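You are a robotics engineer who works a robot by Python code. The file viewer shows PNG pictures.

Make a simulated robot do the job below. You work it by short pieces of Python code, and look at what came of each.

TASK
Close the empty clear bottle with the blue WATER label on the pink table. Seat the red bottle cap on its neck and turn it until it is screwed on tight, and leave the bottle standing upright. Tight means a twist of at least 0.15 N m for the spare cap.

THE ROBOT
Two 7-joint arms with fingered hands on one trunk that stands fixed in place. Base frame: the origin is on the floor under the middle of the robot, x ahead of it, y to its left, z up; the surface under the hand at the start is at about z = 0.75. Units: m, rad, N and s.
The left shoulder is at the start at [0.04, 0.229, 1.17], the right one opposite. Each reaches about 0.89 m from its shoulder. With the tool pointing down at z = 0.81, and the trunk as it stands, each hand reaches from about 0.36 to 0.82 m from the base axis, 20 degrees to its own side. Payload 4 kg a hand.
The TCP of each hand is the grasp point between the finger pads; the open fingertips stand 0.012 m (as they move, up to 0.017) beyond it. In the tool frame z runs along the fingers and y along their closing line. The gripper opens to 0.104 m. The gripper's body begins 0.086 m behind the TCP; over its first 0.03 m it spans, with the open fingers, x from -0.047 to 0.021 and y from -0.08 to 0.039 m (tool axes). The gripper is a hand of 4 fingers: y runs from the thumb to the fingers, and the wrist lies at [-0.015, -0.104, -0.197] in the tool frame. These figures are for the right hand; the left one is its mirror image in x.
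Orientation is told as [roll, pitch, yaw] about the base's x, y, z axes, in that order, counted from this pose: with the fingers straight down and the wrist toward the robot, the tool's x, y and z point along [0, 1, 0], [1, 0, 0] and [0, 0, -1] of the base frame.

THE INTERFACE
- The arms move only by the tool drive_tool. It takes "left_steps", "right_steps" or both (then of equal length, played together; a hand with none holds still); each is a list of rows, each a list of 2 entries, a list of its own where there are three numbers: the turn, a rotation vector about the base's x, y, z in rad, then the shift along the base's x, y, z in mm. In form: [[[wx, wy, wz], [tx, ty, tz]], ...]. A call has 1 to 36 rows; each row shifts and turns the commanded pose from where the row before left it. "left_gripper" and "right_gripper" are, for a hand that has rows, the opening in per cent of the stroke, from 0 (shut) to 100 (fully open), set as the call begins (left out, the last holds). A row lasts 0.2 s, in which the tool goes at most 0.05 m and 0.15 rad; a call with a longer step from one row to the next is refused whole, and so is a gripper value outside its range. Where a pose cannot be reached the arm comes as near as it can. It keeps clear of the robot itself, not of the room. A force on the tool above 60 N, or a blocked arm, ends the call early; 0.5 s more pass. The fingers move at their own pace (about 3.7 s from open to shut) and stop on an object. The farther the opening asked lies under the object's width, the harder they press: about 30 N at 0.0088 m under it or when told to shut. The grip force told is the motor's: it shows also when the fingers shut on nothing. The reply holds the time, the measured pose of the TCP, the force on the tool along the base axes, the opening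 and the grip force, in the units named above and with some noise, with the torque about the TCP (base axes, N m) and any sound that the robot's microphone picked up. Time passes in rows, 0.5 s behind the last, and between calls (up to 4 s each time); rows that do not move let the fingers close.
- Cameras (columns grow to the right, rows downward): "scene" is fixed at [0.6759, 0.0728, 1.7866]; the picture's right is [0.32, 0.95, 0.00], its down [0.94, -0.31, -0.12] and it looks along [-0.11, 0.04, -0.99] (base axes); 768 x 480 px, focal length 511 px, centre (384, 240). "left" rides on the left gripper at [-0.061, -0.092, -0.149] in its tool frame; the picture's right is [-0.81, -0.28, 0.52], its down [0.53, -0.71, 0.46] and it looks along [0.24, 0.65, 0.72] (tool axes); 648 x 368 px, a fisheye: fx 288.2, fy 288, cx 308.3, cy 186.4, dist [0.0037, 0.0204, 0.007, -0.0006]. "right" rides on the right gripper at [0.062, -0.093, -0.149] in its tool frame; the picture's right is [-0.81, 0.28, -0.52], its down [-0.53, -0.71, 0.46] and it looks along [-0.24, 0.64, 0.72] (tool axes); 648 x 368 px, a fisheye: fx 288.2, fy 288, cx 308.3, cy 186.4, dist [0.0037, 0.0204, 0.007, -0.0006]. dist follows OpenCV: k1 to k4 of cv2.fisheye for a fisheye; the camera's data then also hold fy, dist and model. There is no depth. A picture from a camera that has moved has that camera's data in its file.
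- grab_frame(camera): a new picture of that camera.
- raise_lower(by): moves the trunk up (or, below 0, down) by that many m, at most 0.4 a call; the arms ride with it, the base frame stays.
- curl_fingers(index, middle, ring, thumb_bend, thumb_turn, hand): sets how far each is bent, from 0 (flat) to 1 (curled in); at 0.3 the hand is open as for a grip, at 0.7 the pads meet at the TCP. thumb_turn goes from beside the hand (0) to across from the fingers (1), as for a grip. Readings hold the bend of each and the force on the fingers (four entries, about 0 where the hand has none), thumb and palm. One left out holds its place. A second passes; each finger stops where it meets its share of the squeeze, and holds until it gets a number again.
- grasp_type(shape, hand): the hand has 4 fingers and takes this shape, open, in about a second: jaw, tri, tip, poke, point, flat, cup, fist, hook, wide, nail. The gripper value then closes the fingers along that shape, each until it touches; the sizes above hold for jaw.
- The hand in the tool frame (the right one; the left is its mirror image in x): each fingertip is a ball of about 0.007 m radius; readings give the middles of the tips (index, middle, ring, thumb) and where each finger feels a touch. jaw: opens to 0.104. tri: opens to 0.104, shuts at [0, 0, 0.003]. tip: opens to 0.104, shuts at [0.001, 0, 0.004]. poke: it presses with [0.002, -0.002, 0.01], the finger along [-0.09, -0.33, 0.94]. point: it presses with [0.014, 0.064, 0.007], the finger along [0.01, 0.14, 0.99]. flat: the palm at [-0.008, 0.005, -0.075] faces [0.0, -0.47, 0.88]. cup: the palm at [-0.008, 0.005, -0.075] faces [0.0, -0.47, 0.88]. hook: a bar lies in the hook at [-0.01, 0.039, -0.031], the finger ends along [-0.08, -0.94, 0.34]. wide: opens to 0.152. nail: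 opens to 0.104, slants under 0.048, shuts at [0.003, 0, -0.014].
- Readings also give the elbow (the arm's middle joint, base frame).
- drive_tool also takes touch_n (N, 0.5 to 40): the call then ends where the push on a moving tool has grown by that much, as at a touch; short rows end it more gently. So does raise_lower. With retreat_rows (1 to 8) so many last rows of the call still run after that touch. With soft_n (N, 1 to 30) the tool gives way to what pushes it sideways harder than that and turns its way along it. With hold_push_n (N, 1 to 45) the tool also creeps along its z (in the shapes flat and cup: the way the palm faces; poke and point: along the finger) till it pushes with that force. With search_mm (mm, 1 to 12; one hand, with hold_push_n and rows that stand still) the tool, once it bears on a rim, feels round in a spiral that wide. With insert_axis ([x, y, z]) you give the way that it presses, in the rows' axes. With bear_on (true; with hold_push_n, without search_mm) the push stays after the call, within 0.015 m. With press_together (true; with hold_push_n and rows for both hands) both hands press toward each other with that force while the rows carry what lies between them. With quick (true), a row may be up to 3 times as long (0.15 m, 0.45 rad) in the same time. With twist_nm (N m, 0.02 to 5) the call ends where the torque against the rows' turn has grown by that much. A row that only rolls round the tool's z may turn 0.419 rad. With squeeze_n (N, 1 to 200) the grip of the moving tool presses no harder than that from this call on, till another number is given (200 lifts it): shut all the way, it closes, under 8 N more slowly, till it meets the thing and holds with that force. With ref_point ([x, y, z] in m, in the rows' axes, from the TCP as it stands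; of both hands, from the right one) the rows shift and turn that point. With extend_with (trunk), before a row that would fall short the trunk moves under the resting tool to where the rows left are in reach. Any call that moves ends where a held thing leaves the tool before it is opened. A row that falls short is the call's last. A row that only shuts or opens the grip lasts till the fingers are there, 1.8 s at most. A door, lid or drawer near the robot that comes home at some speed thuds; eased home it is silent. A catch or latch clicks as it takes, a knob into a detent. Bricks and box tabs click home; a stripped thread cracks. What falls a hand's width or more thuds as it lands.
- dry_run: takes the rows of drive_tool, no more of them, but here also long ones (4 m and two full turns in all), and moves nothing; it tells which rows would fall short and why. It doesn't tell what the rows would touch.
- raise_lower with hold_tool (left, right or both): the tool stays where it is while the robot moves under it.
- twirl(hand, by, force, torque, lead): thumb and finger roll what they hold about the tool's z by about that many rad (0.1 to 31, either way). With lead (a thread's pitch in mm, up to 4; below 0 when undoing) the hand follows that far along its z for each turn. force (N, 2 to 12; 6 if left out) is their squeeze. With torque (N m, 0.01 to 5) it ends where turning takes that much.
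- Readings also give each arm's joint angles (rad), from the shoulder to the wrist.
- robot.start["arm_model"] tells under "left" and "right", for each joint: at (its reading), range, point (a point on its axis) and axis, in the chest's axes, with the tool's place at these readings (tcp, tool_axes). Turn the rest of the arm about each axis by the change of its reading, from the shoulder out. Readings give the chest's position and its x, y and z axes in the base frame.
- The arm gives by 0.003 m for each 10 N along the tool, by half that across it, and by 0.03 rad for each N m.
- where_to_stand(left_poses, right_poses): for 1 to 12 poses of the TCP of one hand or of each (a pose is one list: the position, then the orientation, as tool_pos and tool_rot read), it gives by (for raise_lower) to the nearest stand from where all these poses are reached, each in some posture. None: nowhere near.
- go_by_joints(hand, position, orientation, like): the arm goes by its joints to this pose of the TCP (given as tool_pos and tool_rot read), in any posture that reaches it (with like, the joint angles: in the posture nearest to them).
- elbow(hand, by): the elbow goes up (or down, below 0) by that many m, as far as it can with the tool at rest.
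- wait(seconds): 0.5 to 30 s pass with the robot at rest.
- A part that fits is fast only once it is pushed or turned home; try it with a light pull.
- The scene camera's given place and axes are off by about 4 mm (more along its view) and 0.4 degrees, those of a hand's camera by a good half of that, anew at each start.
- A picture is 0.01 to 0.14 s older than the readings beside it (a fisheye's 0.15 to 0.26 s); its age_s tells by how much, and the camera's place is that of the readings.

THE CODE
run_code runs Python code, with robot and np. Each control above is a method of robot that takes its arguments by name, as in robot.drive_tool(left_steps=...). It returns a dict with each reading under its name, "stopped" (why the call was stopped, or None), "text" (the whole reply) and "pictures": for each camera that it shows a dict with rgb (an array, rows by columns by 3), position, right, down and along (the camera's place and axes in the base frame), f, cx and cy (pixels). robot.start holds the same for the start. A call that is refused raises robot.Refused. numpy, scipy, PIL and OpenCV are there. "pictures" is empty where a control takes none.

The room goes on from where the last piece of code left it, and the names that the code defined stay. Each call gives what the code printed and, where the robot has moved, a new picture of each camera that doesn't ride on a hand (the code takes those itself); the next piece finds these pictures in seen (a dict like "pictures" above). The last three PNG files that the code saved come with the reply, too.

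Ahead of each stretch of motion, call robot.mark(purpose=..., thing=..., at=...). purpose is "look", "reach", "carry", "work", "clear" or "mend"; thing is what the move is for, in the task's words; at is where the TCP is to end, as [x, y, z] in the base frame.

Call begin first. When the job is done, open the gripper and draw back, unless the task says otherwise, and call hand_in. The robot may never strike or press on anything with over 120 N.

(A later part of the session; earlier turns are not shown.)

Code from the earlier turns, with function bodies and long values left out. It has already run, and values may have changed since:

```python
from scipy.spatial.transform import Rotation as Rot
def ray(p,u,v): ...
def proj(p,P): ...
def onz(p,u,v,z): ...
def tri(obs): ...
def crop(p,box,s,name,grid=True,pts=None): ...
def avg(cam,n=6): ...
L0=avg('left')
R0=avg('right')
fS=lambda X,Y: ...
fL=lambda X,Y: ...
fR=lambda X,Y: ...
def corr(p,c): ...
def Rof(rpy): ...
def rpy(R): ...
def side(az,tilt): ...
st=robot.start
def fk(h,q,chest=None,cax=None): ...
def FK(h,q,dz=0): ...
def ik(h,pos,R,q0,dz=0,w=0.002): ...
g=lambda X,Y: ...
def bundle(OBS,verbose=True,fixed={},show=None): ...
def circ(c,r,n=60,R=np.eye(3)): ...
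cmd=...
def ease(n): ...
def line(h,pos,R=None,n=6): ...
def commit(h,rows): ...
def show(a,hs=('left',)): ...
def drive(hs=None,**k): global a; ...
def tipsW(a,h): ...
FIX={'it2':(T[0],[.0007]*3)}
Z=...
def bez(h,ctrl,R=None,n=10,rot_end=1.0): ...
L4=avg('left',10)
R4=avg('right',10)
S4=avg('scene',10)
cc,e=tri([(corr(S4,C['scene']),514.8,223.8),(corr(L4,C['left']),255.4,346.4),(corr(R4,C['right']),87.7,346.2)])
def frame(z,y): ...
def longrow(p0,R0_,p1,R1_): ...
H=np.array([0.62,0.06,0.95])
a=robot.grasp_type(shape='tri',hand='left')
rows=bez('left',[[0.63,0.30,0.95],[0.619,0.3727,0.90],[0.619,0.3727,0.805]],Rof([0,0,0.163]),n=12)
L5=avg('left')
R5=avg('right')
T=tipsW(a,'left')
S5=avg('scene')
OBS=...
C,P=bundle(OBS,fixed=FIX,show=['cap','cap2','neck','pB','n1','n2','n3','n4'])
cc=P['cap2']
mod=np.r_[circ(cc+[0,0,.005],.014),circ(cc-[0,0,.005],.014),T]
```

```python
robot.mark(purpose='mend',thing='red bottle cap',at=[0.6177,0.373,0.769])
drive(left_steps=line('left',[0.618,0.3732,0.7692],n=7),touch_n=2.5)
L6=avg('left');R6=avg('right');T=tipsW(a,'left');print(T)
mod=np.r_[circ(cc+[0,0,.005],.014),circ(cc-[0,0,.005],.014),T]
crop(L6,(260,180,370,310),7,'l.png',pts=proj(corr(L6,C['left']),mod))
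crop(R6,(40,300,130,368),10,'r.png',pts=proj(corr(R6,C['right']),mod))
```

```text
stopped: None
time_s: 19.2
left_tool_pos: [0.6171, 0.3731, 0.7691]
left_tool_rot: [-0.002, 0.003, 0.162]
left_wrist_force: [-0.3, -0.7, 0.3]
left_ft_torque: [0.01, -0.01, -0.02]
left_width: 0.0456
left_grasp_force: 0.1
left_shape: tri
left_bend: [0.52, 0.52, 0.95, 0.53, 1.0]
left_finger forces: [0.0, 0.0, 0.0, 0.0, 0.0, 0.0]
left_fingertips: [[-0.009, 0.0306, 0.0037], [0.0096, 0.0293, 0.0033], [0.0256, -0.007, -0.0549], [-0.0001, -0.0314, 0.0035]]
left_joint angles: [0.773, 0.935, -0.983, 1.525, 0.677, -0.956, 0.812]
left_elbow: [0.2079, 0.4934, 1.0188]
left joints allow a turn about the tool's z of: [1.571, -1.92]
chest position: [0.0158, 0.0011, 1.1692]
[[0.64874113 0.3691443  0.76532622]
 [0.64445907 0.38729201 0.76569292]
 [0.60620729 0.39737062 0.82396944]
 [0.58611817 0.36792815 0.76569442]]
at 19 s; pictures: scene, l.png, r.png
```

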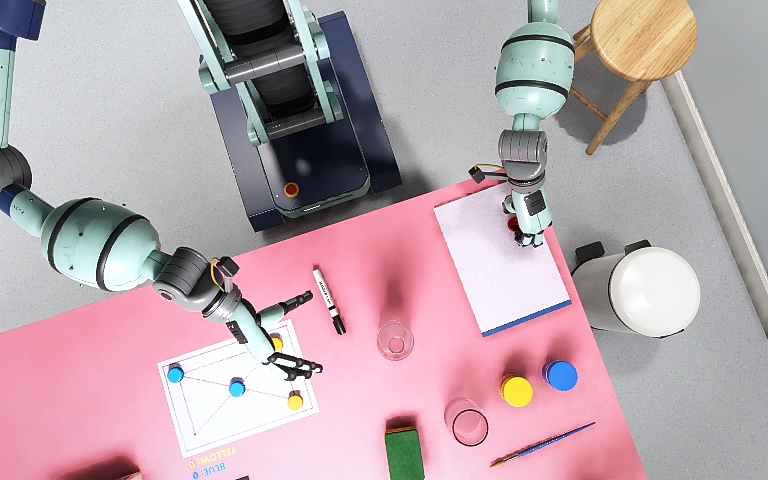

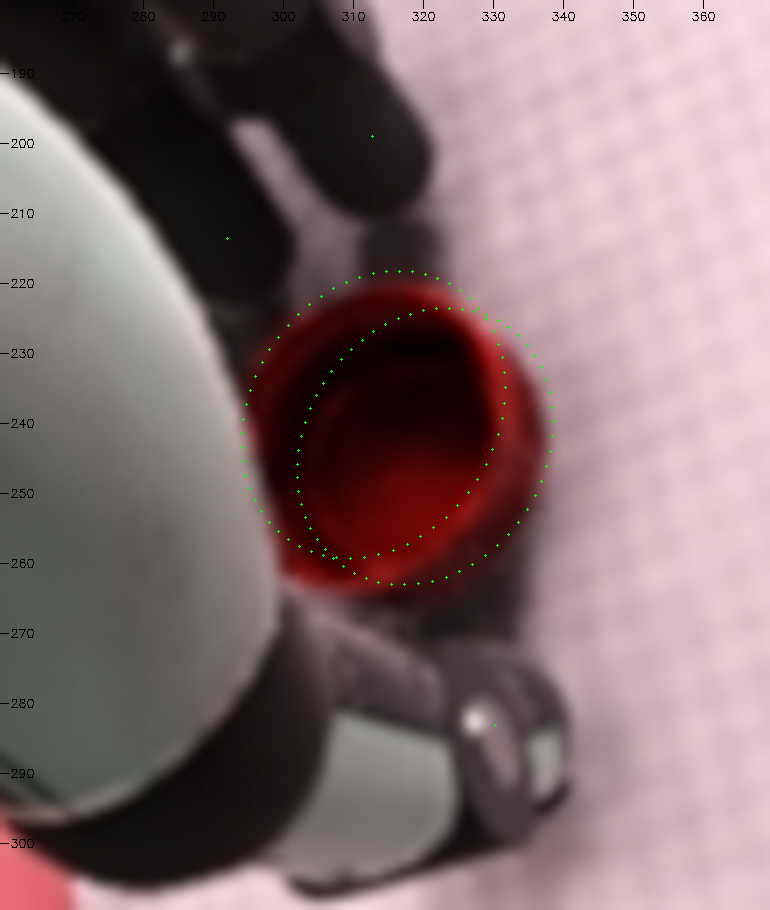

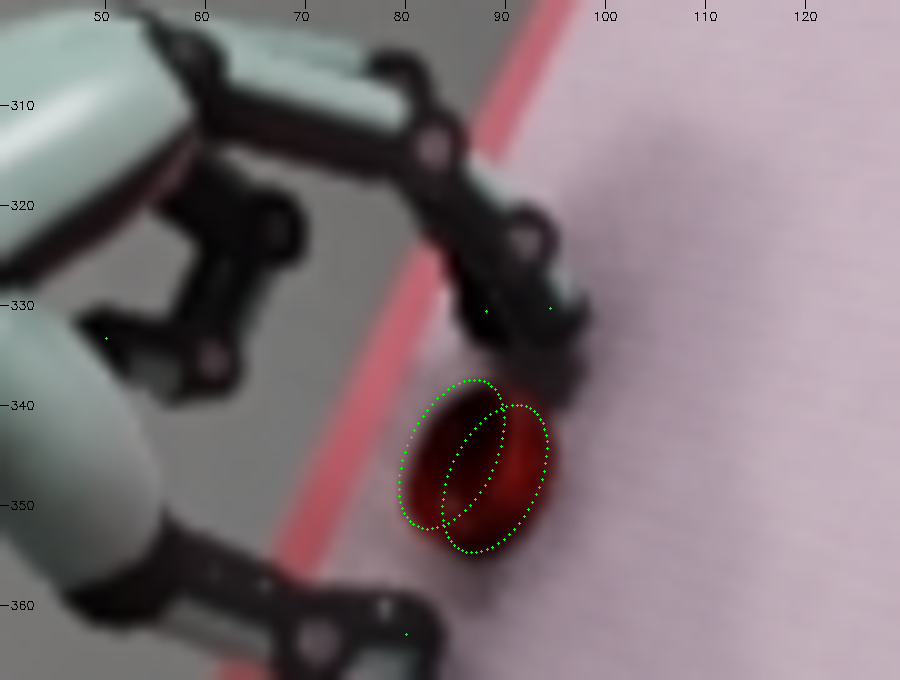

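```python
drive(left_steps=[[[0,0,0],[0,0,-0.6]]]*4,touch_n=1.5)
```

```text
stopped: stopped in row 4 (left hand): the force on the tool changed by as much as was asked; the commanded pose now lies on the row's line, as far along as the tool got
time_s: 20.7
left_tool_pos: [0.6179, 0.372, 0.7674]
left_tool_rot: [0.0, 0.003, 0.162]
left_wrist_force: [0.5, -0.2, 0.3]
left_ft_torque: [0.03, 0.0, 0.0]
left_width: 0.0455
left_grasp_force: 0.0
left_shape: tri
left_bend: [0.52, 0.53, 0.95, 0.52, 1.0]
left_finger forces: [0.1, 0.4, 0.1, 0.1, 0.1, 0.1]
left_fingertips: [[-0.009, 0.0306, 0.0037], [0.0081, 0.0299, 0.0041], [0.0256, -0.007, -0.0549], [-0.0001, -0.0314, 0.0035]]
left_touch: [-, [0.0119, 0.0291, 0.0124], -, -]
left_joint angles: [0.773, 0.932, -0.983, 1.524, 0.674, -0.956, 0.813]
left_elbow: [0.2079, 0.4934, 1.0188]
left joints allow a turn about the tool's z of: [1.571, -1.92]
chest position: [0.0157, 0.001, 1.1692]
stopped in row 4 (left hand): the force on the tool changed by as much as was asked; the commanded pose now lies on the row's line, as far along as the tool got
at 21 s; pictures: scene
```

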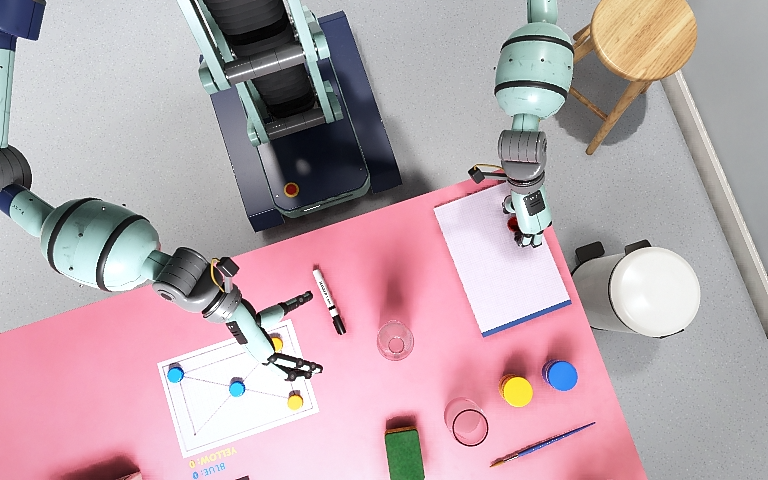

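```python
drive(left_steps=[Z],left_gripper=0,squeeze_n=5)
if a['left_grasp_force']<3: drive(left_steps=[Z]*3)
L7=avg('left');R7=avg('right');T=tipsW(a,'left');print(T)
crop(L7,(260,180,370,310),7,'l.png')
crop(R7,(40,300,130,368),10,'r.png')
```

```text
stopped: None
time_s: 22.6
left_tool_pos: [0.6177, 0.3734, 0.7679]
left_tool_rot: [-0.002, 0.003, 0.162]
left_wrist_force: [0.9, -0.1, 0.8]
left_mean force: [-0.11, -0.05, 0.47]
left_ft_torque: [-0.02, 0.01, 0.0]
left_width: 0.0232
left_grasp_force: 3.4
left_shape: tri
left_bend: [0.62, 0.61, 0.98, 0.6, 1.0]
left_finger forces: [1.6, 2.7, 0.1, 0.1, 4.0, 0.0]
left_fingertips: [[-0.0085, 0.0182, 0.0042], [0.0091, 0.0183, 0.0039], [0.0251, -0.0072, -0.0602], [-0.0005, -0.0219, 0.0026]]
left_touch: [[-0.0058, 0.013, 0.0042], [0.007, 0.0129, 0.0042], -, [0.0, -0.0161, 0.0041]]
left_joint angles: [0.773, 0.932, -0.983, 1.522, 0.675, -0.956, 0.812]
left_elbow: [0.2097, 0.4892, 1.0223]
left joints allow a turn about the tool's z of: [1.571, -1.92]
chest position: [0.0158, 0.001, 1.1692]
[[0.63702157 0.3679365  0.76366243]
 [0.63428221 0.38532288 0.76392693]
 [0.60670454 0.39715794 0.82807101]
 [0.59616063 0.36936787 0.76536672]]
at 23 s; pictures: scene, l.png, r.png
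```

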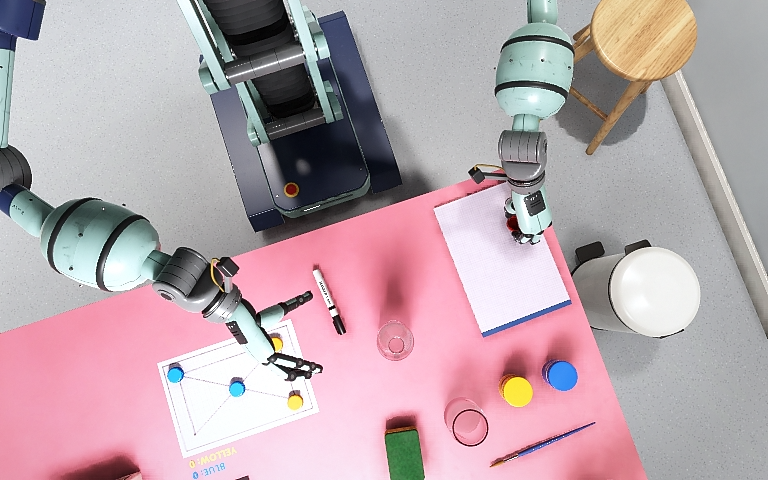

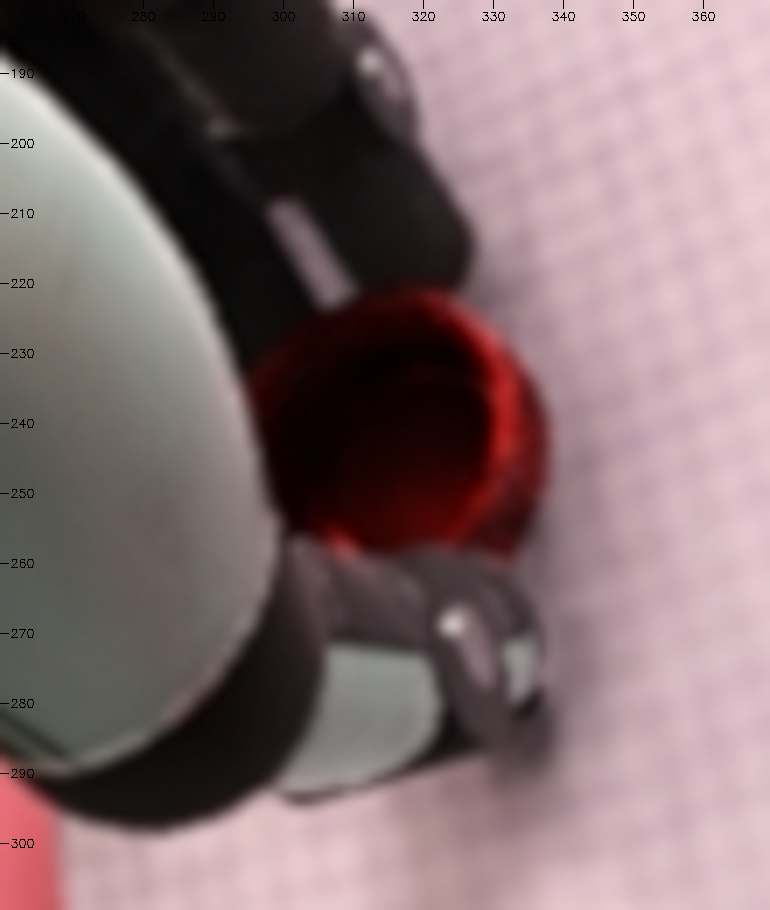

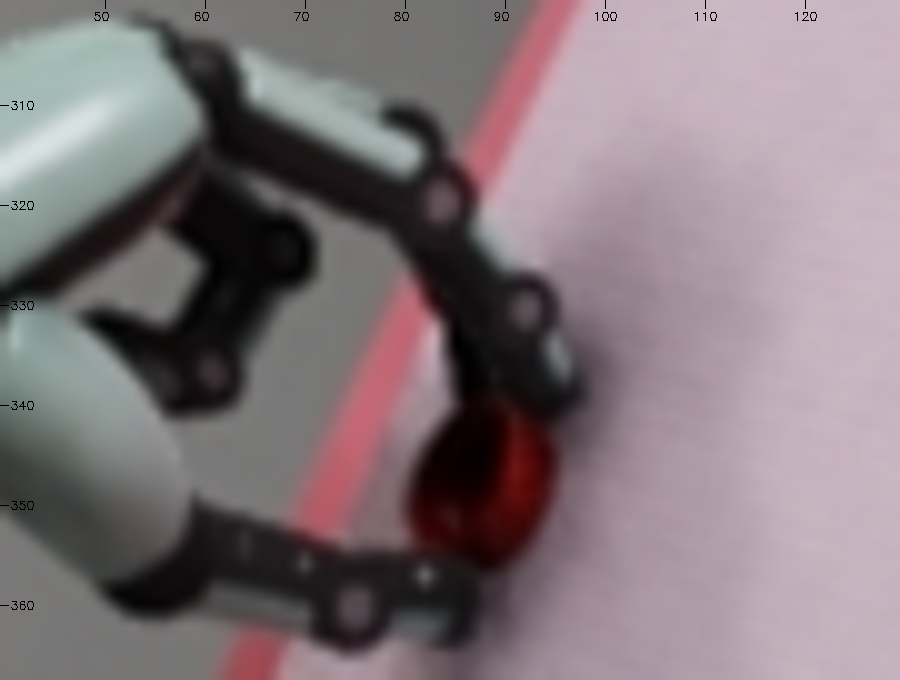

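```python
cmd['left']=[np.array([0.618,0.3732,0.7677]),Rof([0,0,0.163])]
H=np.array([0.615,0.08,0.92])
def chain(h,poses):
    p,R=cmd[h];rows=[]
    for p1,R1_ in poses: rows.append(longrow(p,R,p1,R1_));p,R=np.array(p1),R1_
    return rows
def sideL(az,tilt):
    az=np.radians(az);t=np.radians(tilt)
    z=np.array([np.cos(az)*np.cos(t),np.sin(az)*np.cos(t),-np.sin(t)]);y=np.array([-np.sin(az),np.cos(az),0]);return np.c_[np.cross(y,z),y,z]
for aL,aR in ((-50,50),(-70,30),(-85,15),(50,-50),(20,-80)):
    RL=frame([0,-1,0],[np.cos(np.radians(aL)),0,np.sin(np.radians(aL))]);RR=frame([0,1,0],[np.cos(np.radians(aR)),0,np.sin(np.radians(aR))])
    pR=H+RL[:,2]*0.0105
    for N in ([0.750,0.0713],[0.715,0.053]):
        RS=sideL(-60,12);Gs=np.r_[N,0.865]
        pl=[(H+[0,0.1,0],RL),(H,RL),(H+[0,0.06,0],RL),(Gs-0.08*RS[:,2],RS),(Gs,RS)]+[(Gs,RS)]*7
        pr=[(pR-[0,0.05,0],RR),(pR,RR),(pR,RR),([0.66,0.0,1.0],Rof([0,0,0.3])),(np.r_[N,1.0],Rof([0,0,0.3]))]+[(np.r_[N,0.97],Rof([0,0,y])) for y in (0.3,0.7,1.1,0.3,-0.1,-0.5,-0.8)]
        print(aL,aR,N,[x[:230] for x in robot.dry_run(left_steps=chain('left',pl),right_steps=chain('right',pr))['text'].split('\n') if 'fingertips' not in x])
    for h,p1,R1_ in (('left',H,RL),('right',pR,RR)):
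        q=np.array(a[h+'_joint angles']);p0,Ra=cmd[h];w=Rot.from_matrix(R1_@Ra.T).as_rotvec()
        for s in np.linspace(0,1,15): q,e=ik(h,p0+(p1-p0)*s,Rot.from_rotvec(w*s).as_matrix()@Ra,q)
        print('    ',h,np.round(q,2),round(e,4),np.round(FK(h,q)[2][[3,5]],3).tolist())
```

```text
-50 50 [0.75, 0.0713] ['right hand would fall short: row 7, 8, 9, 10, 11, 12 (row 7: joint 7 at its end (1 is at the shoulder); short by 0.002 m and 0.332 rad; no clear posture reaches the last pose from here; with extend_with the robot looks for a place']
-50 50 [0.715, 0.053] ['right hand would fall short: row 7, 8, 9, 12 (row 7: joint 7 at its end (1 is at the shoulder); short by 0.0 m and 0.052 rad; no clear posture reaches the last pose from here; it does with the tool turned by [0.367, -0.384, 0.0] r']
     left [ 0.65  0.59 -0.62  1.55  1.53 -0.91  1.53] 0.0 [[0.251, 0.408, 0.947], [0.536, 0.277, 0.99]]
     right [ 0.8   0.24 -1.13  0.94 -2.86 -0.9  -1.72] 0.0 [[0.306, -0.285, 0.939], [0.559, -0.128, 0.83]]
-70 30 [0.75, 0.0713] ['right hand would fall short: row 7, 8, 9, 10, 11, 12 (row 7: joint 7 at its end (1 is at the shoulder); short by 0.001 m and 0.332 rad; no clear posture reaches the last pose from here; with extend_with the robot looks for a place']
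-70 30 [0.715, 0.053] ['right hand would fall short: row 7, 8, 9, 12 (row 7: joint 7 at its end (1 is at the shoulder); short by 0.0 m and 0.052 rad; no clear posture reaches the last pose from here; it does with the tool turned by [0.367, -0.384, 0.0] r']
     left [ 0.74  0.54 -0.61  1.45  1.55 -1.18  1.78] 0.0 [[0.275, 0.393, 0.959], [0.565, 0.277, 1.013]]
     right [ 0.78  0.35 -1.15  1.19 -2.73 -0.56 -1.56] 0.0 [[0.295, -0.321, 0.938], [0.532, -0.128, 0.855]]
-85 15 [0.75, 0.0713] ['right hand would fall short: row 7, 8, 9, 10, 11, 12 (row 7: joint 7 at its end (1 is at the shoulder); short by 0.001 m and 0.314 rad; no clear posture reaches the last pose from here; with extend_with the robot looks for a place']
-85 15 [0.715, 0.053] ['right hand would fall short: row 7, 8, 9, 12 (row 7: joint 7 at its end (1 is at the shoulder); short by 0.0 m and 0.052 rad; no clear posture reaches the last pose from here; it does with the tool turned by [0.367, -0.384, 0.0] r']
     left [ 0.8   0.49 -0.59  1.33  1.58 -1.38  1.94] 0.0 [[0.295, 0.375, 0.967], [0.591, 0.277, 1.023]]
     right [ 0.8   0.41 -1.19  1.34 -2.59 -0.33 -1.45] 0.0 [[0.294, -0.341, 0.946], [0.518, -0.128, 0.878]]
50 -50 [0.75, 0.0713] ['right hand would fall short: row 7, 8, 9, 10, 11, 12 (row 7: joint 7 at its end (1 is at the shoulder); short by 0.002 m and 0.332 rad; no clear posture reaches the last pose from here; with extend_with the robot looks for a place']
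50 -50 [0.715, 0.053] ['right hand would fall short: row 7, 8, 9, 12 (row 7: joint 7 at its end (1 is at the shoulder); short by 0.0 m and 0.052 rad; no clear posture reaches the last pose from here; it does with the tool turned by [0.367, -0.384, 0.0] r']
     left [ 0.53  0.2  -0.22  0.99  2.42 -1.16 -1.11] 0.0 [[0.248, 0.291, 0.889], [0.559, 0.277, 0.83]]
     right [ 1.01  0.49 -1.24  1.51 -1.73  0.51 -1.2 ] 0.0 [[0.327, -0.365, 1.005], [0.536, -0.128, 0.99]]
20 -80 [0.75, 0.0713] ['right hand would fall short: row 7, 8, 9, 10, 11, 12 (row 7: joint 7 at its end (1 is at the shoulder); short by 0.001 m and 0.332 rad; no clear posture reaches the last pose from here; with extend_with the robot looks for a place']
20 -80 [0.715, 0.053] ['right hand would fall short: row 7, 8, 9, 12 (row 7: joint 7 at its end (1 is at the shoulder); short by 0.0 m and 0.052 rad; no clear posture reaches the last pose from here; it does with the tool turned by [0.367, -0.384, 0.0] r']
     left [ 0.41  0.33 -0.31  1.33  2.22 -0.75 -0.41] 0.0 [[0.21, 0.332, 0.878], [0.522, 0.277, 0.87]]
     right [ 1.08  0.41 -1.18  1.33 -1.41  0.89 -1.06] 0.0 [[0.347, -0.34, 1.021], [0.582, -0.128, 1.02]]
at 23 s; pictures: scene
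```

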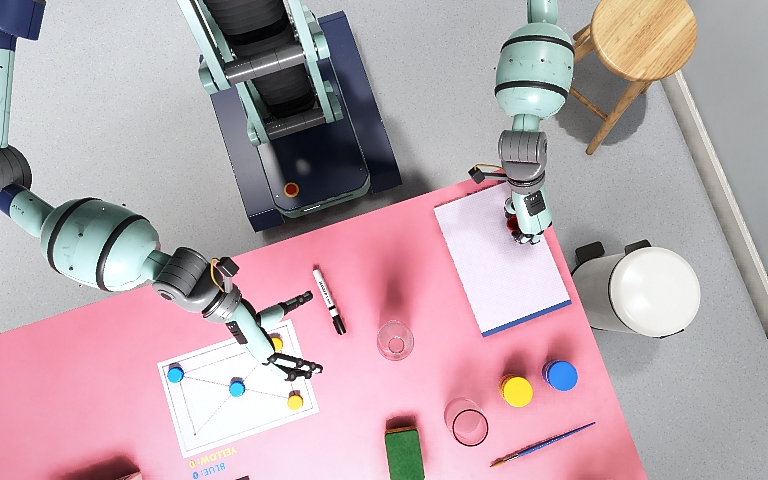

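```python
aL,aR=20,-80
RL=frame([0,-1,0],[np.cos(np.radians(aL)),0,np.sin(np.radians(aL))]);RR=frame([0,1,0],[np.cos(np.radians(aR)),0,np.sin(np.radians(aR))])
pR=H+RL[:,2]*0.0105
for N in ([0.750,0.0713],[0.732,0.062],[0.715,0.053]):
    pr=[(pR-[0,0.05,0],RR),(pR,RR),([0.66,0.0,1.0],Rof([0,0,0.3])),(np.r_[N,1.0],Rof([0,0,0.3]))]
    for ys in ((0.3,0.2,0.1,0,-0.1,-0.2,-0.3,-0.4,-0.5,-0.6,-0.7),(0.3,0.4,0.5,0.6,0.7,0.8)):
        print(N,[x[:200] for x in robot.dry_run(right_steps=chain('right',pr+[(np.r_[N,0.97],Rof([0,0,y])) for y in ys]))['text'].split('\n') if 'fingertips' not in x])
```

```text
[0.75, 0.0713] ['right hand would fall short: row 7, 8, 9, 10, 11, 12, 13, 14, 15 (row 7: the arm is stretched; short by 0.001 m and 0.087 rad; no clear posture reaches the last pose from here; with extend_with the ro']
[0.75, 0.0713] ['right hand would fall short: row 6, 7, 8, 9, 10 (row 6: joint 7 at its end (1 is at the shoulder); short by 0.002 m and 0.052 rad; no clear posture reaches the last pose from here; it does with the to']
[0.732, 0.062] ['right hand would fall short: row 12, 13, 14, 15 (row 12: joint 2 at its end (1 is at the shoulder); short by 0.001 m and 0.07 rad; no clear posture reaches the last pose from here; it does with the to']
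[0.732, 0.062] ['right hand would fall short: row 9, 10 (row 9: joint 7 at its end (1 is at the shoulder); short by 0.001 m and 0.14 rad; another posture of the arm reaches the last pose; with extend_with the robot lo']
[0.715, 0.053] ['right hand would fall short: row 15 (row 15: joint 2 at its end (1 is at the shoulder); short by 0.002 m and 0.105 rad; no clear posture reaches the last pose from here; it does with the tool turned b']
[0.715, 0.053] ['right hand would fall short: row 9, 10 (row 9: joint 7 at its end (1 is at the shoulder); short by 0.001 m and 0.052 rad; another posture of the arm reaches the last pose; with extend_with the robot l']
at 23 s; pictures: scene
```

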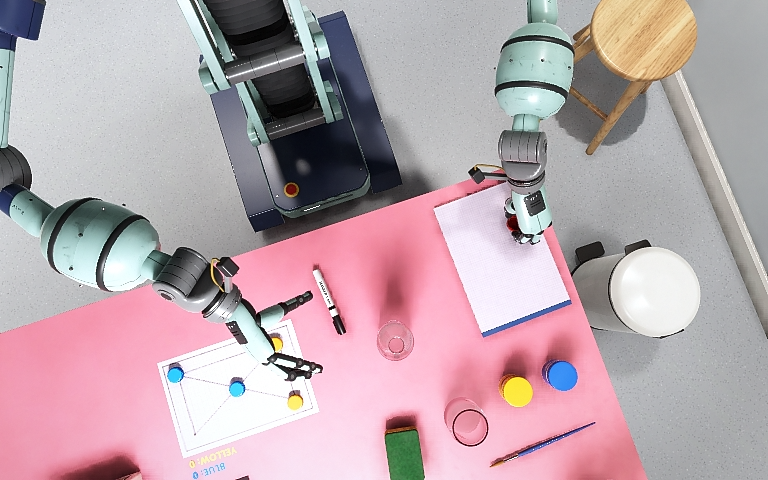

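```python
H=np.array([0.615,0.085,0.91])
robot.mark(purpose='mend',thing='red bottle cap',at=H.tolist())
drive(left_steps=[[[0,0,0],[0,0,z]] for z in (3,5,6)])
a=robot.grasp_type(shape='tri',hand='right');show(a,('left','right'))
L8=avg('left');R8=avg('right')
crop(L8,(260,180,370,310),7,'l.png')
crop(R8,(40,300,130,368),10,'r.png')
```

```text
stopped: None
time_s: 23.7
left_tool_pos: [0.6177, 0.3745, 0.7821]
left_tool_rot: [0.0, 0.003, 0.163]
left_wrist_force: [0.4, -0.3, -0.3]
left_ft_torque: [0.04, -0.03, 0.01]
left_width: 0.0234
left_grasp_force: 4.8
left_shape: tri
left_bend: [0.62, 0.61, 1.0, 0.6, 1.0]
left_finger forces: [2.0, 2.8, 0.0, 0.1, 4.6, 0.1]
left_fingertips: [[-0.009, 0.0169, 0.0041], [0.0091, 0.0183, 0.0039], [0.0246, -0.0044, -0.0625], [-0.0003, -0.0203, 0.0028]]
left_touch: [[-0.0059, 0.0118, 0.0042], [0.0077, 0.012, 0.004], -, [-0.0002, -0.0164, 0.0034]]
left_joint angles: [0.789, 0.946, -0.972, 1.546, 0.693, -0.984, 0.805]
left_elbow: [0.2104, 0.4939, 1.0266]
left joints allow a turn about the tool's z of: [1.571, -2.094]
chest position: [0.0158, 0.0011, 1.1692]
stopped: None
time_s: 24.6
left_tool_pos: [0.6176, 0.3741, 0.782]
left_tool_rot: [-0.002, 0.003, 0.162]
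left_wrist_force: [0.0, 0.4, 0.1]
left_ft_torque: [0.0, 0.01, -0.02]
left_width: 0.024
left_grasp_force: 5.1
left_shape: tri
left_bend: [0.62, 0.61, 1.0, 0.59, 1.0]
left_finger forces: [1.8, 3.1, 0.1, 0.0, 4.8, 0.1]
left_fingertips: [[-0.009, 0.0169, 0.0041], [0.0079, 0.0176, 0.0039], [0.0247, -0.0048, -0.064], [-0.0002, -0.0223, 0.0035]]
left_touch: [[-0.0071, 0.0117, 0.0041], [0.0073, 0.0129, 0.004], -, [-0.0001, -0.0165, 0.0031]]
left_joint angles: [0.789, 0.944, -0.974, 1.546, 0.693, -0.984, 0.805]
left_elbow: [0.21, 0.4904, 1.0243]
right_tool_pos: [0.6911, -0.0534, 0.9367]
right_tool_rot: [0.877, -0.047, -0.193]
right_wrist_force: [0.4, -0.6, -0.9]
right_ft_torque: [-0.04, -0.03, -0.01]
right_width: 0.1024
right_grasp_force: 0.1
right_shape: tri
right_bend: [0.31, 0.3, 0.93, 0.3, 0.97]
right_finger forces: [0.1, 0.1, 0.0, 0.1, 0.0, 0.0]
right_fingertips: [[0.0079, 0.0582, 0.0028], [-0.0085, 0.0591, 0.0037], [-0.0247, -0.0072, -0.0531], [-0.0002, -0.0585, 0.0021]]
right_joint angles: [1.203, 0.649, -1.361, 1.553, -2.377, 0.546, -1.489]
right_elbow: [0.3137, -0.4118, 1.0707]
chest position: [0.0158, 0.001, 1.1692]
at 25 s; pictures: scene, l.png, r.png
```

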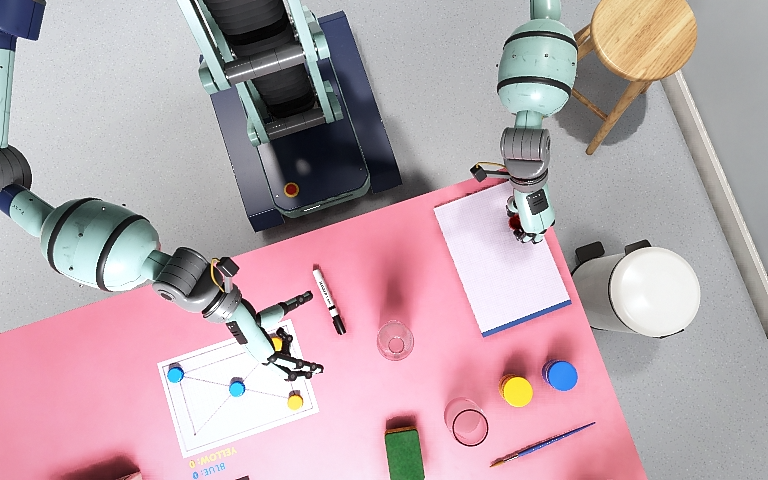

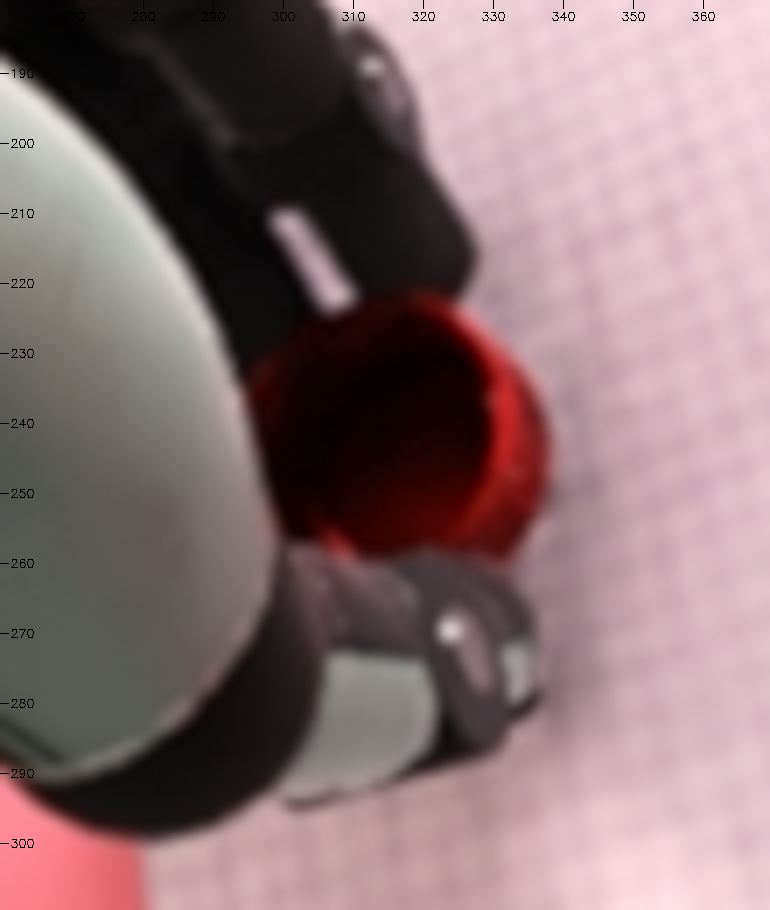

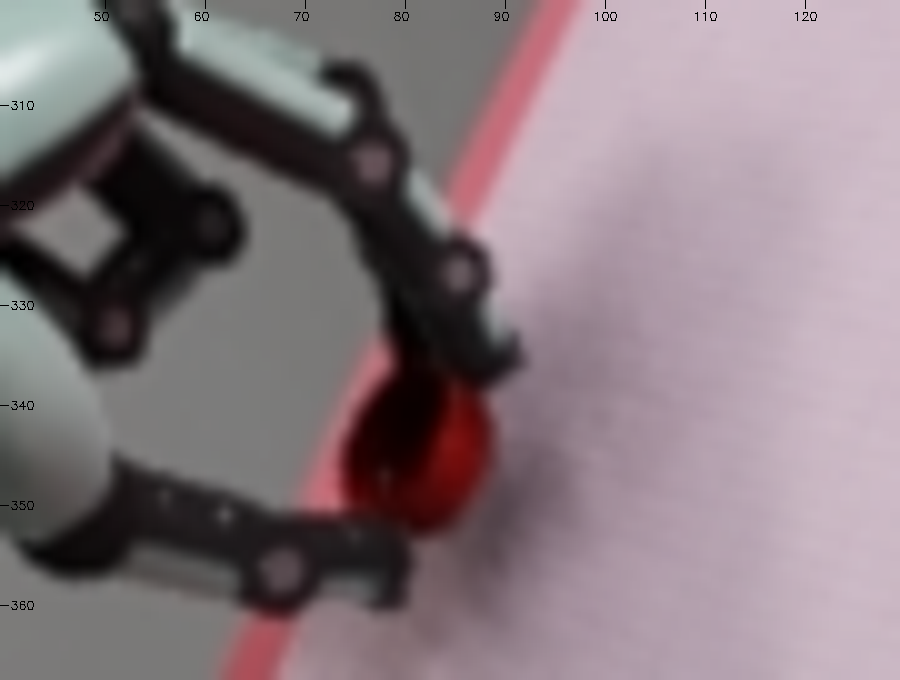

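```python
aL,aR=10,-90
RL=frame([0,-1,0],[np.cos(np.radians(aL)),0,np.sin(np.radians(aL))]);RR=frame([0,1,0],[np.cos(np.radians(aR)),0,np.sin(np.radians(aR))])
capL=np.array([0.0,-0.0015,0.0065])   # cap's middle in the left tool frame
capR=np.array([0.0,-0.0015,0.004])
pR=H+RL@capL-RR@capR;print(pR)
rowsL=bez('left',[[0.618,0.36,0.88],[0.615,0.22,0.91],H],RL,n=20)
rowsR=bez('right',[[0.63,-0.05,0.92],pR-[0,0.04,0]],RR,n=20)
print(max(np.linalg.norm(r[0]) for r in rowsR+rowsL))
d=robot.dry_run(left_steps=rowsL+[Z],right_steps=rowsR+[[[0,0,0],[0,40,0]]]);print(d['text'])
if d['text'].startswith('every row'):
    robot.mark(purpose='mend',thing='red bottle cap',at=H.tolist())
    drive(left_steps=rowsL,right_steps=rowsR,right_gripper=44)
    L9=avg('left');R9=avg('right');S9=avg('scene')
    crop(L9,(0,0,648,368),2,'l.png',False);crop(R9,(0,0,648,368),2,'r.png',False)
```

```text
[0.61352279 0.0745     0.90823953]
0.11079508097246277
every row is in reach
left fingertips at the last pose, as now bent (base frame): [[0.63, 0.081, 0.922], [0.634, 0.081, 0.906], [0.614, 0.149, 0.885], [0.593, 0.082, 0.907]]
right fingertips at the last pose, as now bent (base frame): [[0.62, 0.076, 0.852], [0.603, 0.077, 0.851], [0.588, 0.02, 0.917], [0.613, 0.076, 0.969]]
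stopped: None
time_s: 29.7
left_tool_pos: [0.6133, 0.0853, 0.9109]
left_tool_rot: [-1.577, -0.172, 0.002]
left_wrist_force: [0.1, 0.4, -0.4]
left_ft_torque: [0.04, 0.0, 0.02]
left_width: 0.024
left_grasp_force: 5.1
left_shape: tri
left_bend: [0.62, 0.62, 1.0, 0.59, 1.0]
left_finger forces: [1.8, 3.2, 0.1, 0.1, 4.7, 0.0]
left_fingertips: [[-0.009, 0.0169, 0.0041], [0.0079, 0.0176, 0.0039], [0.0247, -0.0048, -0.064], [-0.0002, -0.0223, 0.0035]]
left_touch: [[-0.0064, 0.0115, 0.0041], [0.0068, 0.0124, 0.0041], -, [-0.0002, -0.0163, 0.0028]]
left_joint angles: [0.401, 0.396, -0.374, 1.393, 2.154, -0.663, -0.168]
left_elbow: [0.1914, 0.3526, 0.8836]
right_tool_pos: [0.613, 0.0346, 0.91]
right_tool_rot: [-0.336, 1.567, -1.903]
right_wrist_force: [0.7, 0.8, 0.6]
right_ft_torque: [0.0, -0.02, -0.01]
right_width: 0.0458
right_grasp_force: 0.2
right_shape: tri
right_bend: [0.52, 0.53, 0.95, 0.51, 1.0]
right_finger forces: [0.1, 0.0, 0.0, 0.0, 0.0, 0.0]
right_fingertips: [[0.0086, 0.03, 0.0043], [-0.0094, 0.0294, 0.0037], [-0.0253, -0.0069, -0.0549], [-0.0006, -0.0312, 0.0033]]
right_joint angles: [1.105, 0.456, -1.215, 1.269, -1.236, 1.002, -1.08]
right_elbow: [0.3343, -0.3545, 1.0363]
left joints allow a turn about the tool's z of: [1.047, -2.443]
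right joints allow a turn about the tool's z of: [0.698, -1.222]
chest position: [0.0157, 0.0002, 1.1716]
at 30 s; pictures: scene, l.png, r.png
```

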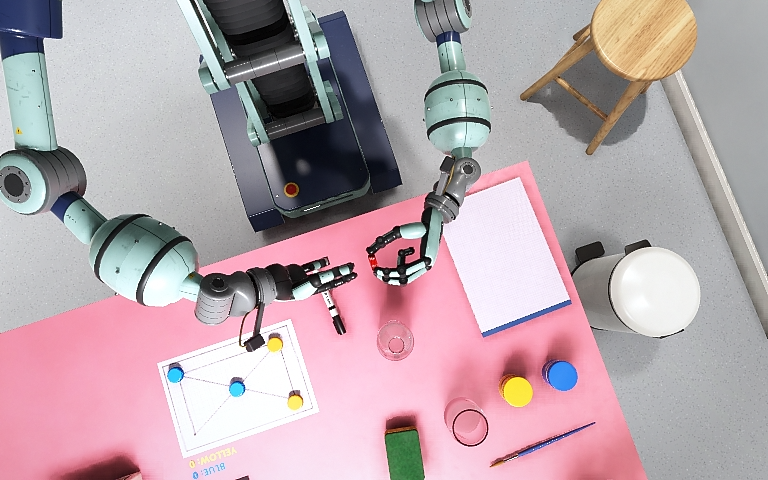

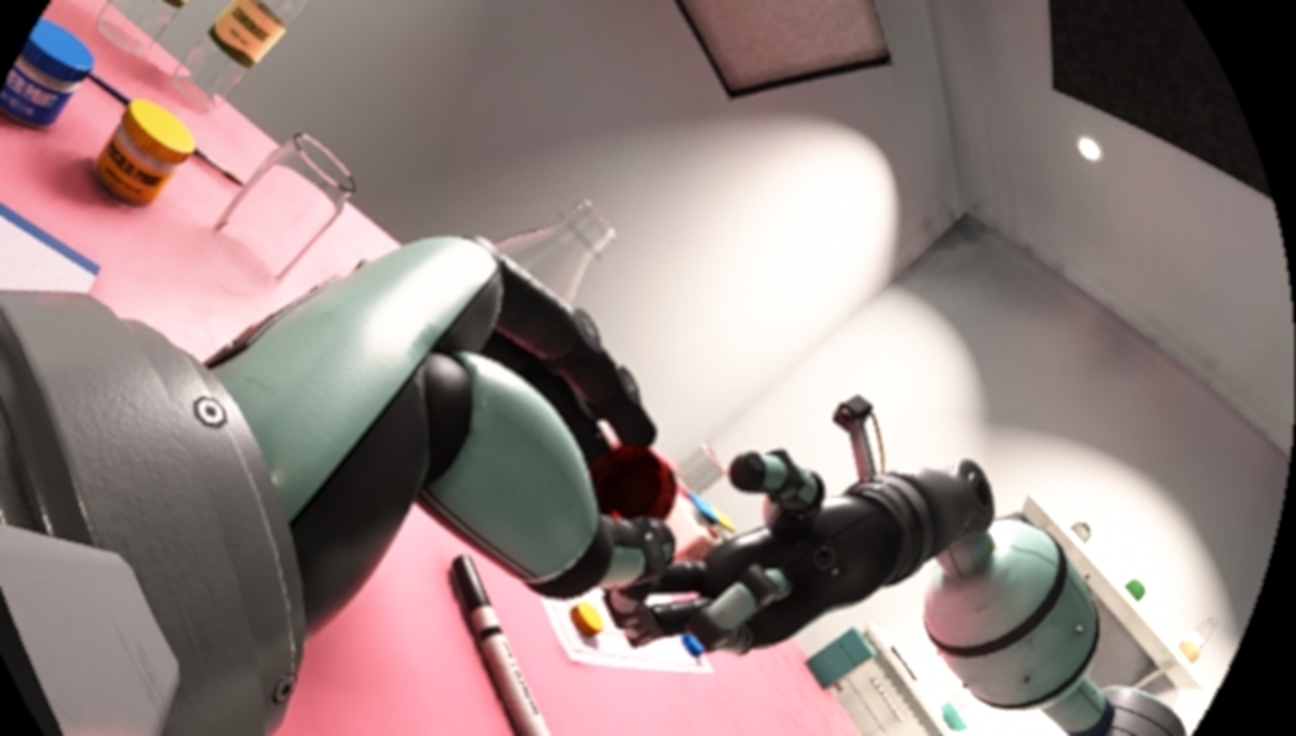

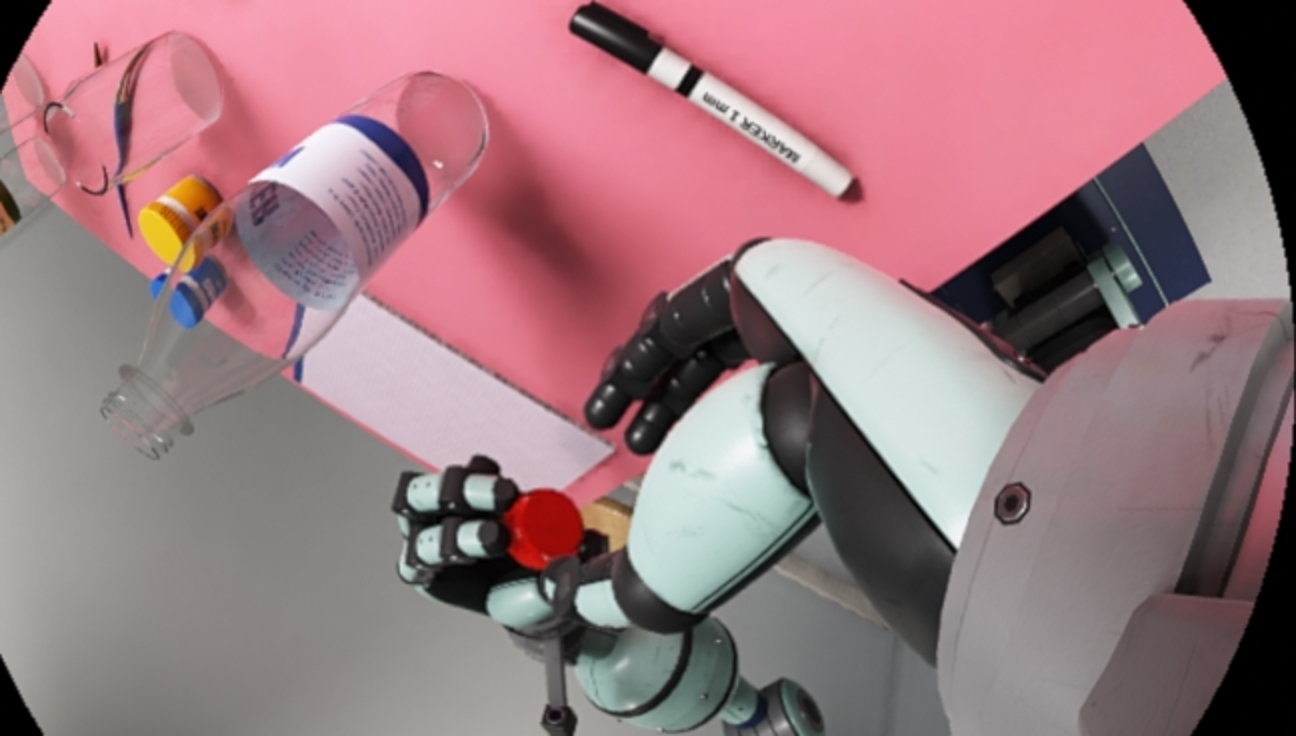

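```python
CAMT={'left':(np.array([-0.061,-0.092,-0.149]),None),'right':(np.array([0.062,-0.093,-0.149]),None)}
# camera mount in the tool frame, averaged from the start readings
def mount(p,pos,rot):
    R=Rof(rot);M=np.c_[p['right'],p['down'],p['along']];return R.T@(p['position']-pos),R.T@M
print(mount(L0,st['left_tool_pos'],st['left_tool_rot'])[0],mount(L9,a['left_tool_pos'],a['left_tool_rot'])[0])
print(mount(R0,st['right_tool_pos'],st['right_tool_rot'])[0],mount(R9,a['right_tool_pos'],a['right_tool_rot'])[0])
a9=a
Rl=Rof(a['left_tool_rot']);pl=np.array(a['left_tool_pos']);cw=pl+Rl@np.array([0,-0.002,0.0065]);print(cw)
TL=tipsW(a,'left');TR=tipsW(a,'right');print(TL,TR)
mod=np.r_[circ(cw+Rl[:,2]*.0055,.0143,40,Rl),circ(cw-Rl[:,2]*.0055,.0143,40,Rl),TL,TR]
crop(L9,(280,200,400,330),8,'l.png',pts=proj(corr(L9,C['left']),mod))
crop(R9,(225,190,345,320),8,'r.png',pts=proj(corr(R9,C['right']),mod))
crop(S9,(330,235,400,295),14,'a.png',pts=proj(corr(S9,C['scene']),mod))
```

```text
[-0.0632 -0.0918 -0.1491] [-0.06159385 -0.09217856 -0.14842345]
[ 0.06206061 -0.09381421 -0.14858074] [ 0.061226   -0.09234878 -0.14746572]
[0.61133561 0.07879618 0.91059742]
[[0.62841399 0.08128613 0.92268458]
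 [0.63199611 0.08138845 0.90615285]
 [0.61273849 0.14914454 0.88535222]
 [0.59129814 0.0817573  0.90730172]] [[ 0.62154646  0.03882491  0.87997404]
 [ 0.60354962  0.03815878  0.88059872]
 [ 0.58791728 -0.02037048  0.91712838]
 [ 0.6124261   0.03800965  0.9411887 ]]
at 30 s; pictures: l.png, r.png, a.png
```

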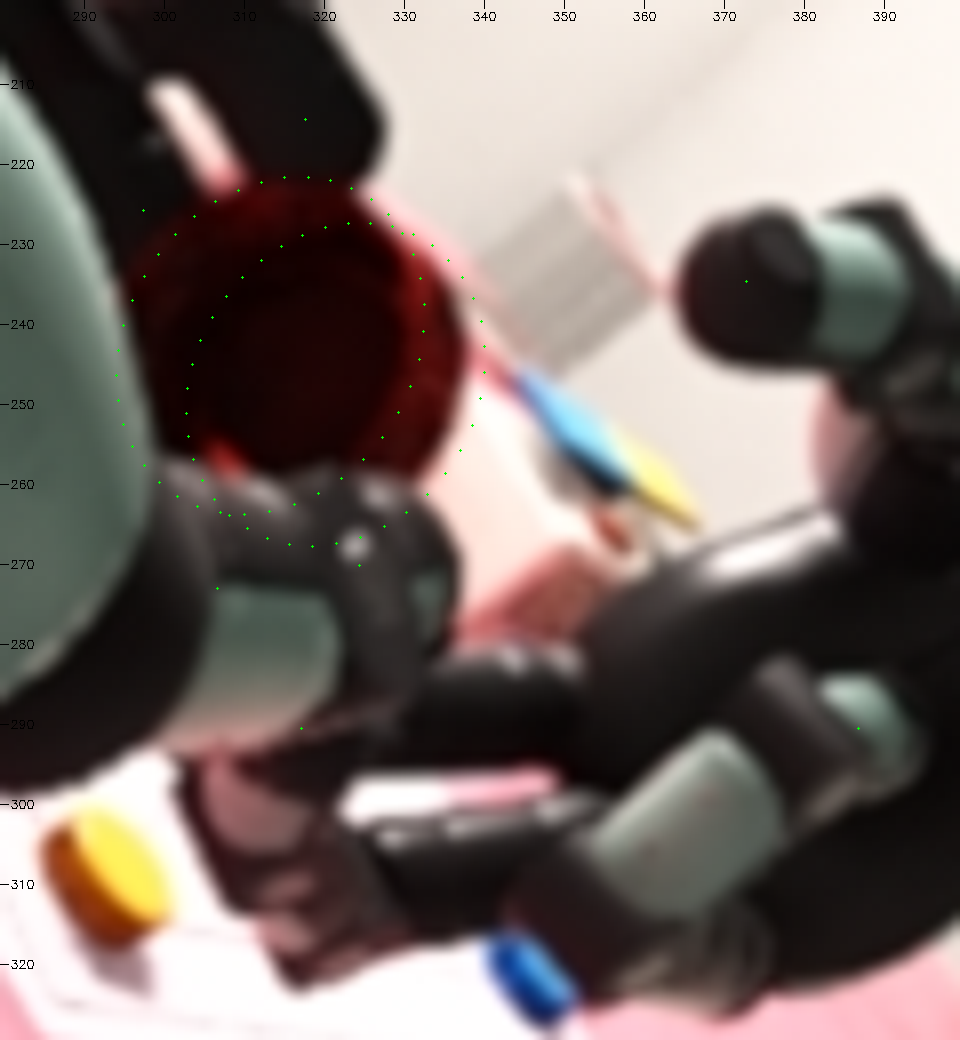

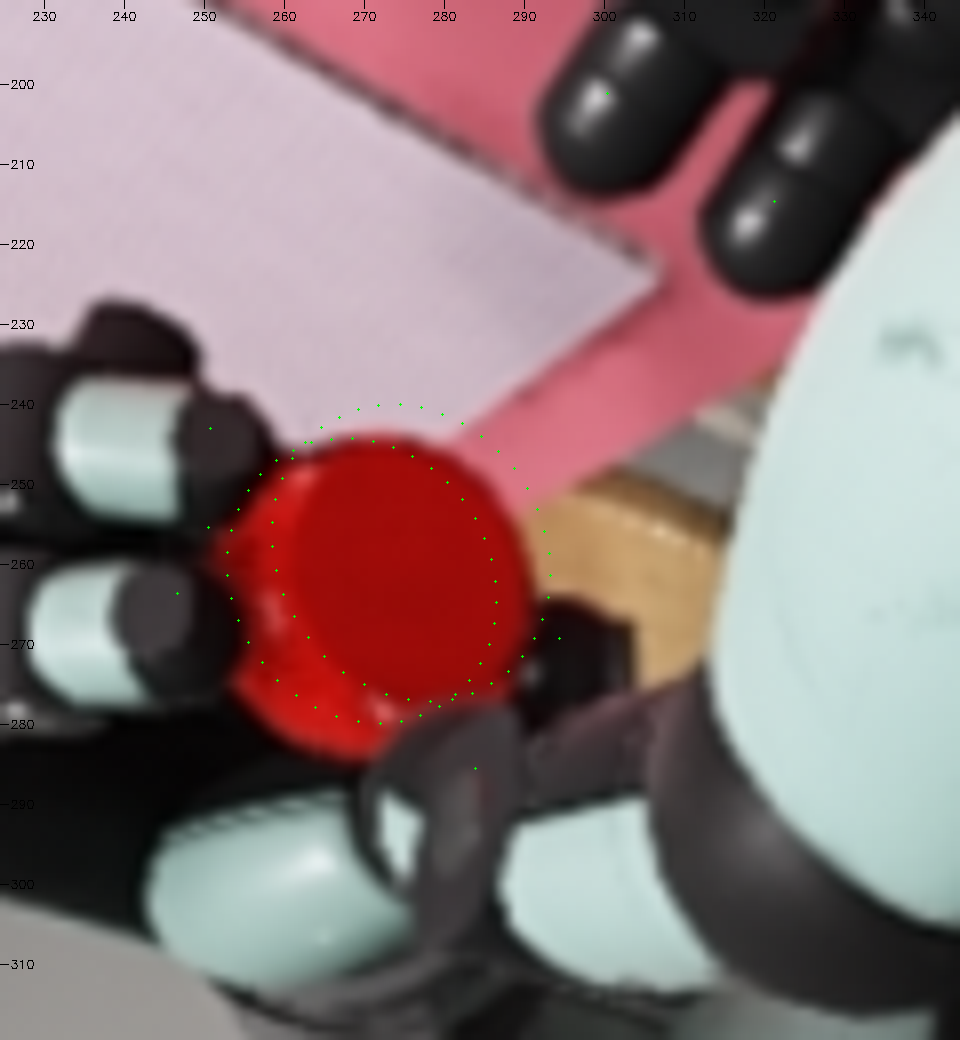

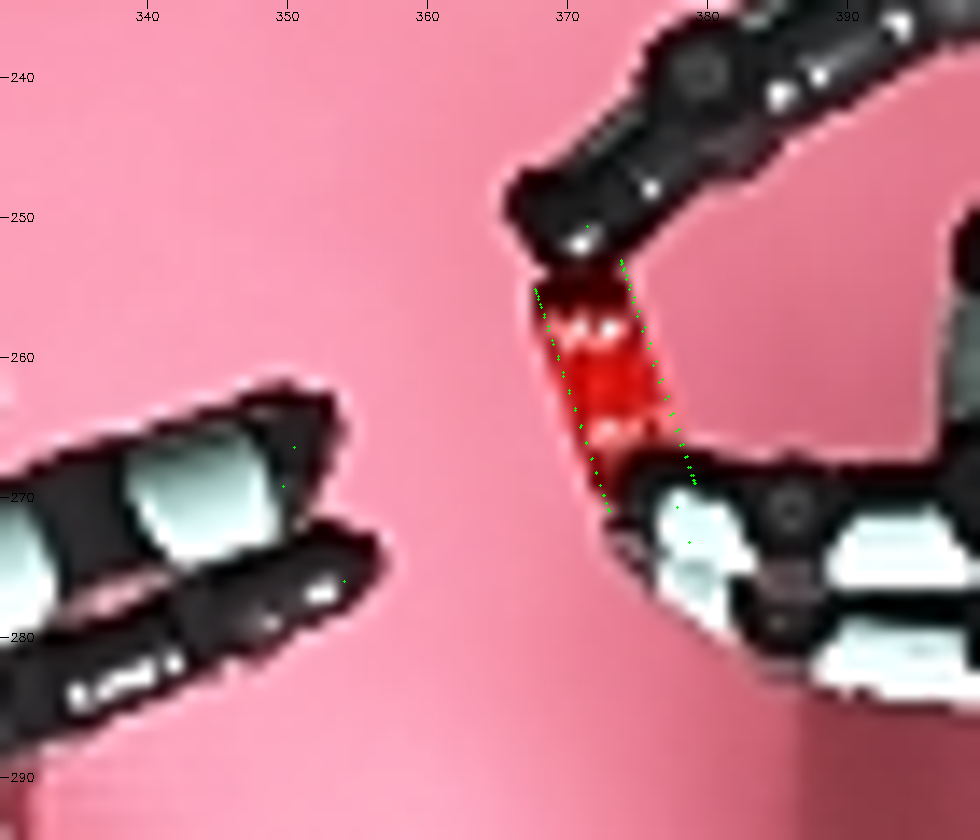

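```python
def toolcam(h):
    p0=L0 if h=='left' else R0
    M=mount(p0,st[h+'_tool_pos'],st[h+'_tool_rot'])[1]
    q=dict(p0);q['position']=np.array([-0.0617 if h=='left' else 0.0617,-0.0925,-0.1488]);q['right'],q['down'],q['along']=M.T
    return corr(q,C[h])
TC={h:toolcam(h) for h in ('left','right')}
print(proj(TC['right'],a['right_fingertips']),'obs (300,205),(320.5,218)')
print(proj(TC['left'],[[-0.009,0.0306,0.0037],[0.0088,0.0296,0.0037]]),'obs (312.7,202.3),(293,215.3)')
Rr=Rof(a['right_tool_rot']);pr_=np.array(a['right_tool_pos'])
print('kinematic top centre in right tool',Rr.T@(cw+Rl[:,2]*.0055-pr_))
for z in (.0377,.0387,.0397): print(onz(TC['right'],274.8,261.8,z))
print('right thumb in left tool',Rl.T@(TR[3]-pl),onz(TC['left'],373.5,236,(Rl.T@(TR[3]-pl))[2]))
print(cmd['right'][0],pr_)
t=onz(TC['right'],274.8,261.8,.0387)
crop(R9,(225,190,345,320),8,'r.png',pts=proj(TC['right'],np.r_[circ(t,.0133),circ(t+[0,0,.001],.0143),circ(t+[0,0,.011],.0143),a['right_fingertips']]))
```

```text
[[300.12534072 202.52673732]
 [320.87151611 215.8675999 ]
 [390.1879435  241.91973111]
 [283.69852046 286.49465184]] obs (300,205),(320.5,218)
[[312.3450223  199.10880846]
 [292.70766962 212.9637053 ]] obs (312.7,202.3),(293,215.3)
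kinematic top centre in right tool [-0.00151319 -0.00076785  0.0386998 ]
[-0.00088255 -0.00360348  0.0377    ]
[-0.00120445 -0.00313855  0.0387    ]
[-0.00152636 -0.00267363  0.0397    ]
right thumb in left tool [-0.02971359  0.00422982  0.04747376] [-0.02927022  0.00303149  0.04747376]
[0.61352279 0.0345     0.90823953] [0.613  0.0346 0.91  ]
at 30 s; pictures: r.png
```

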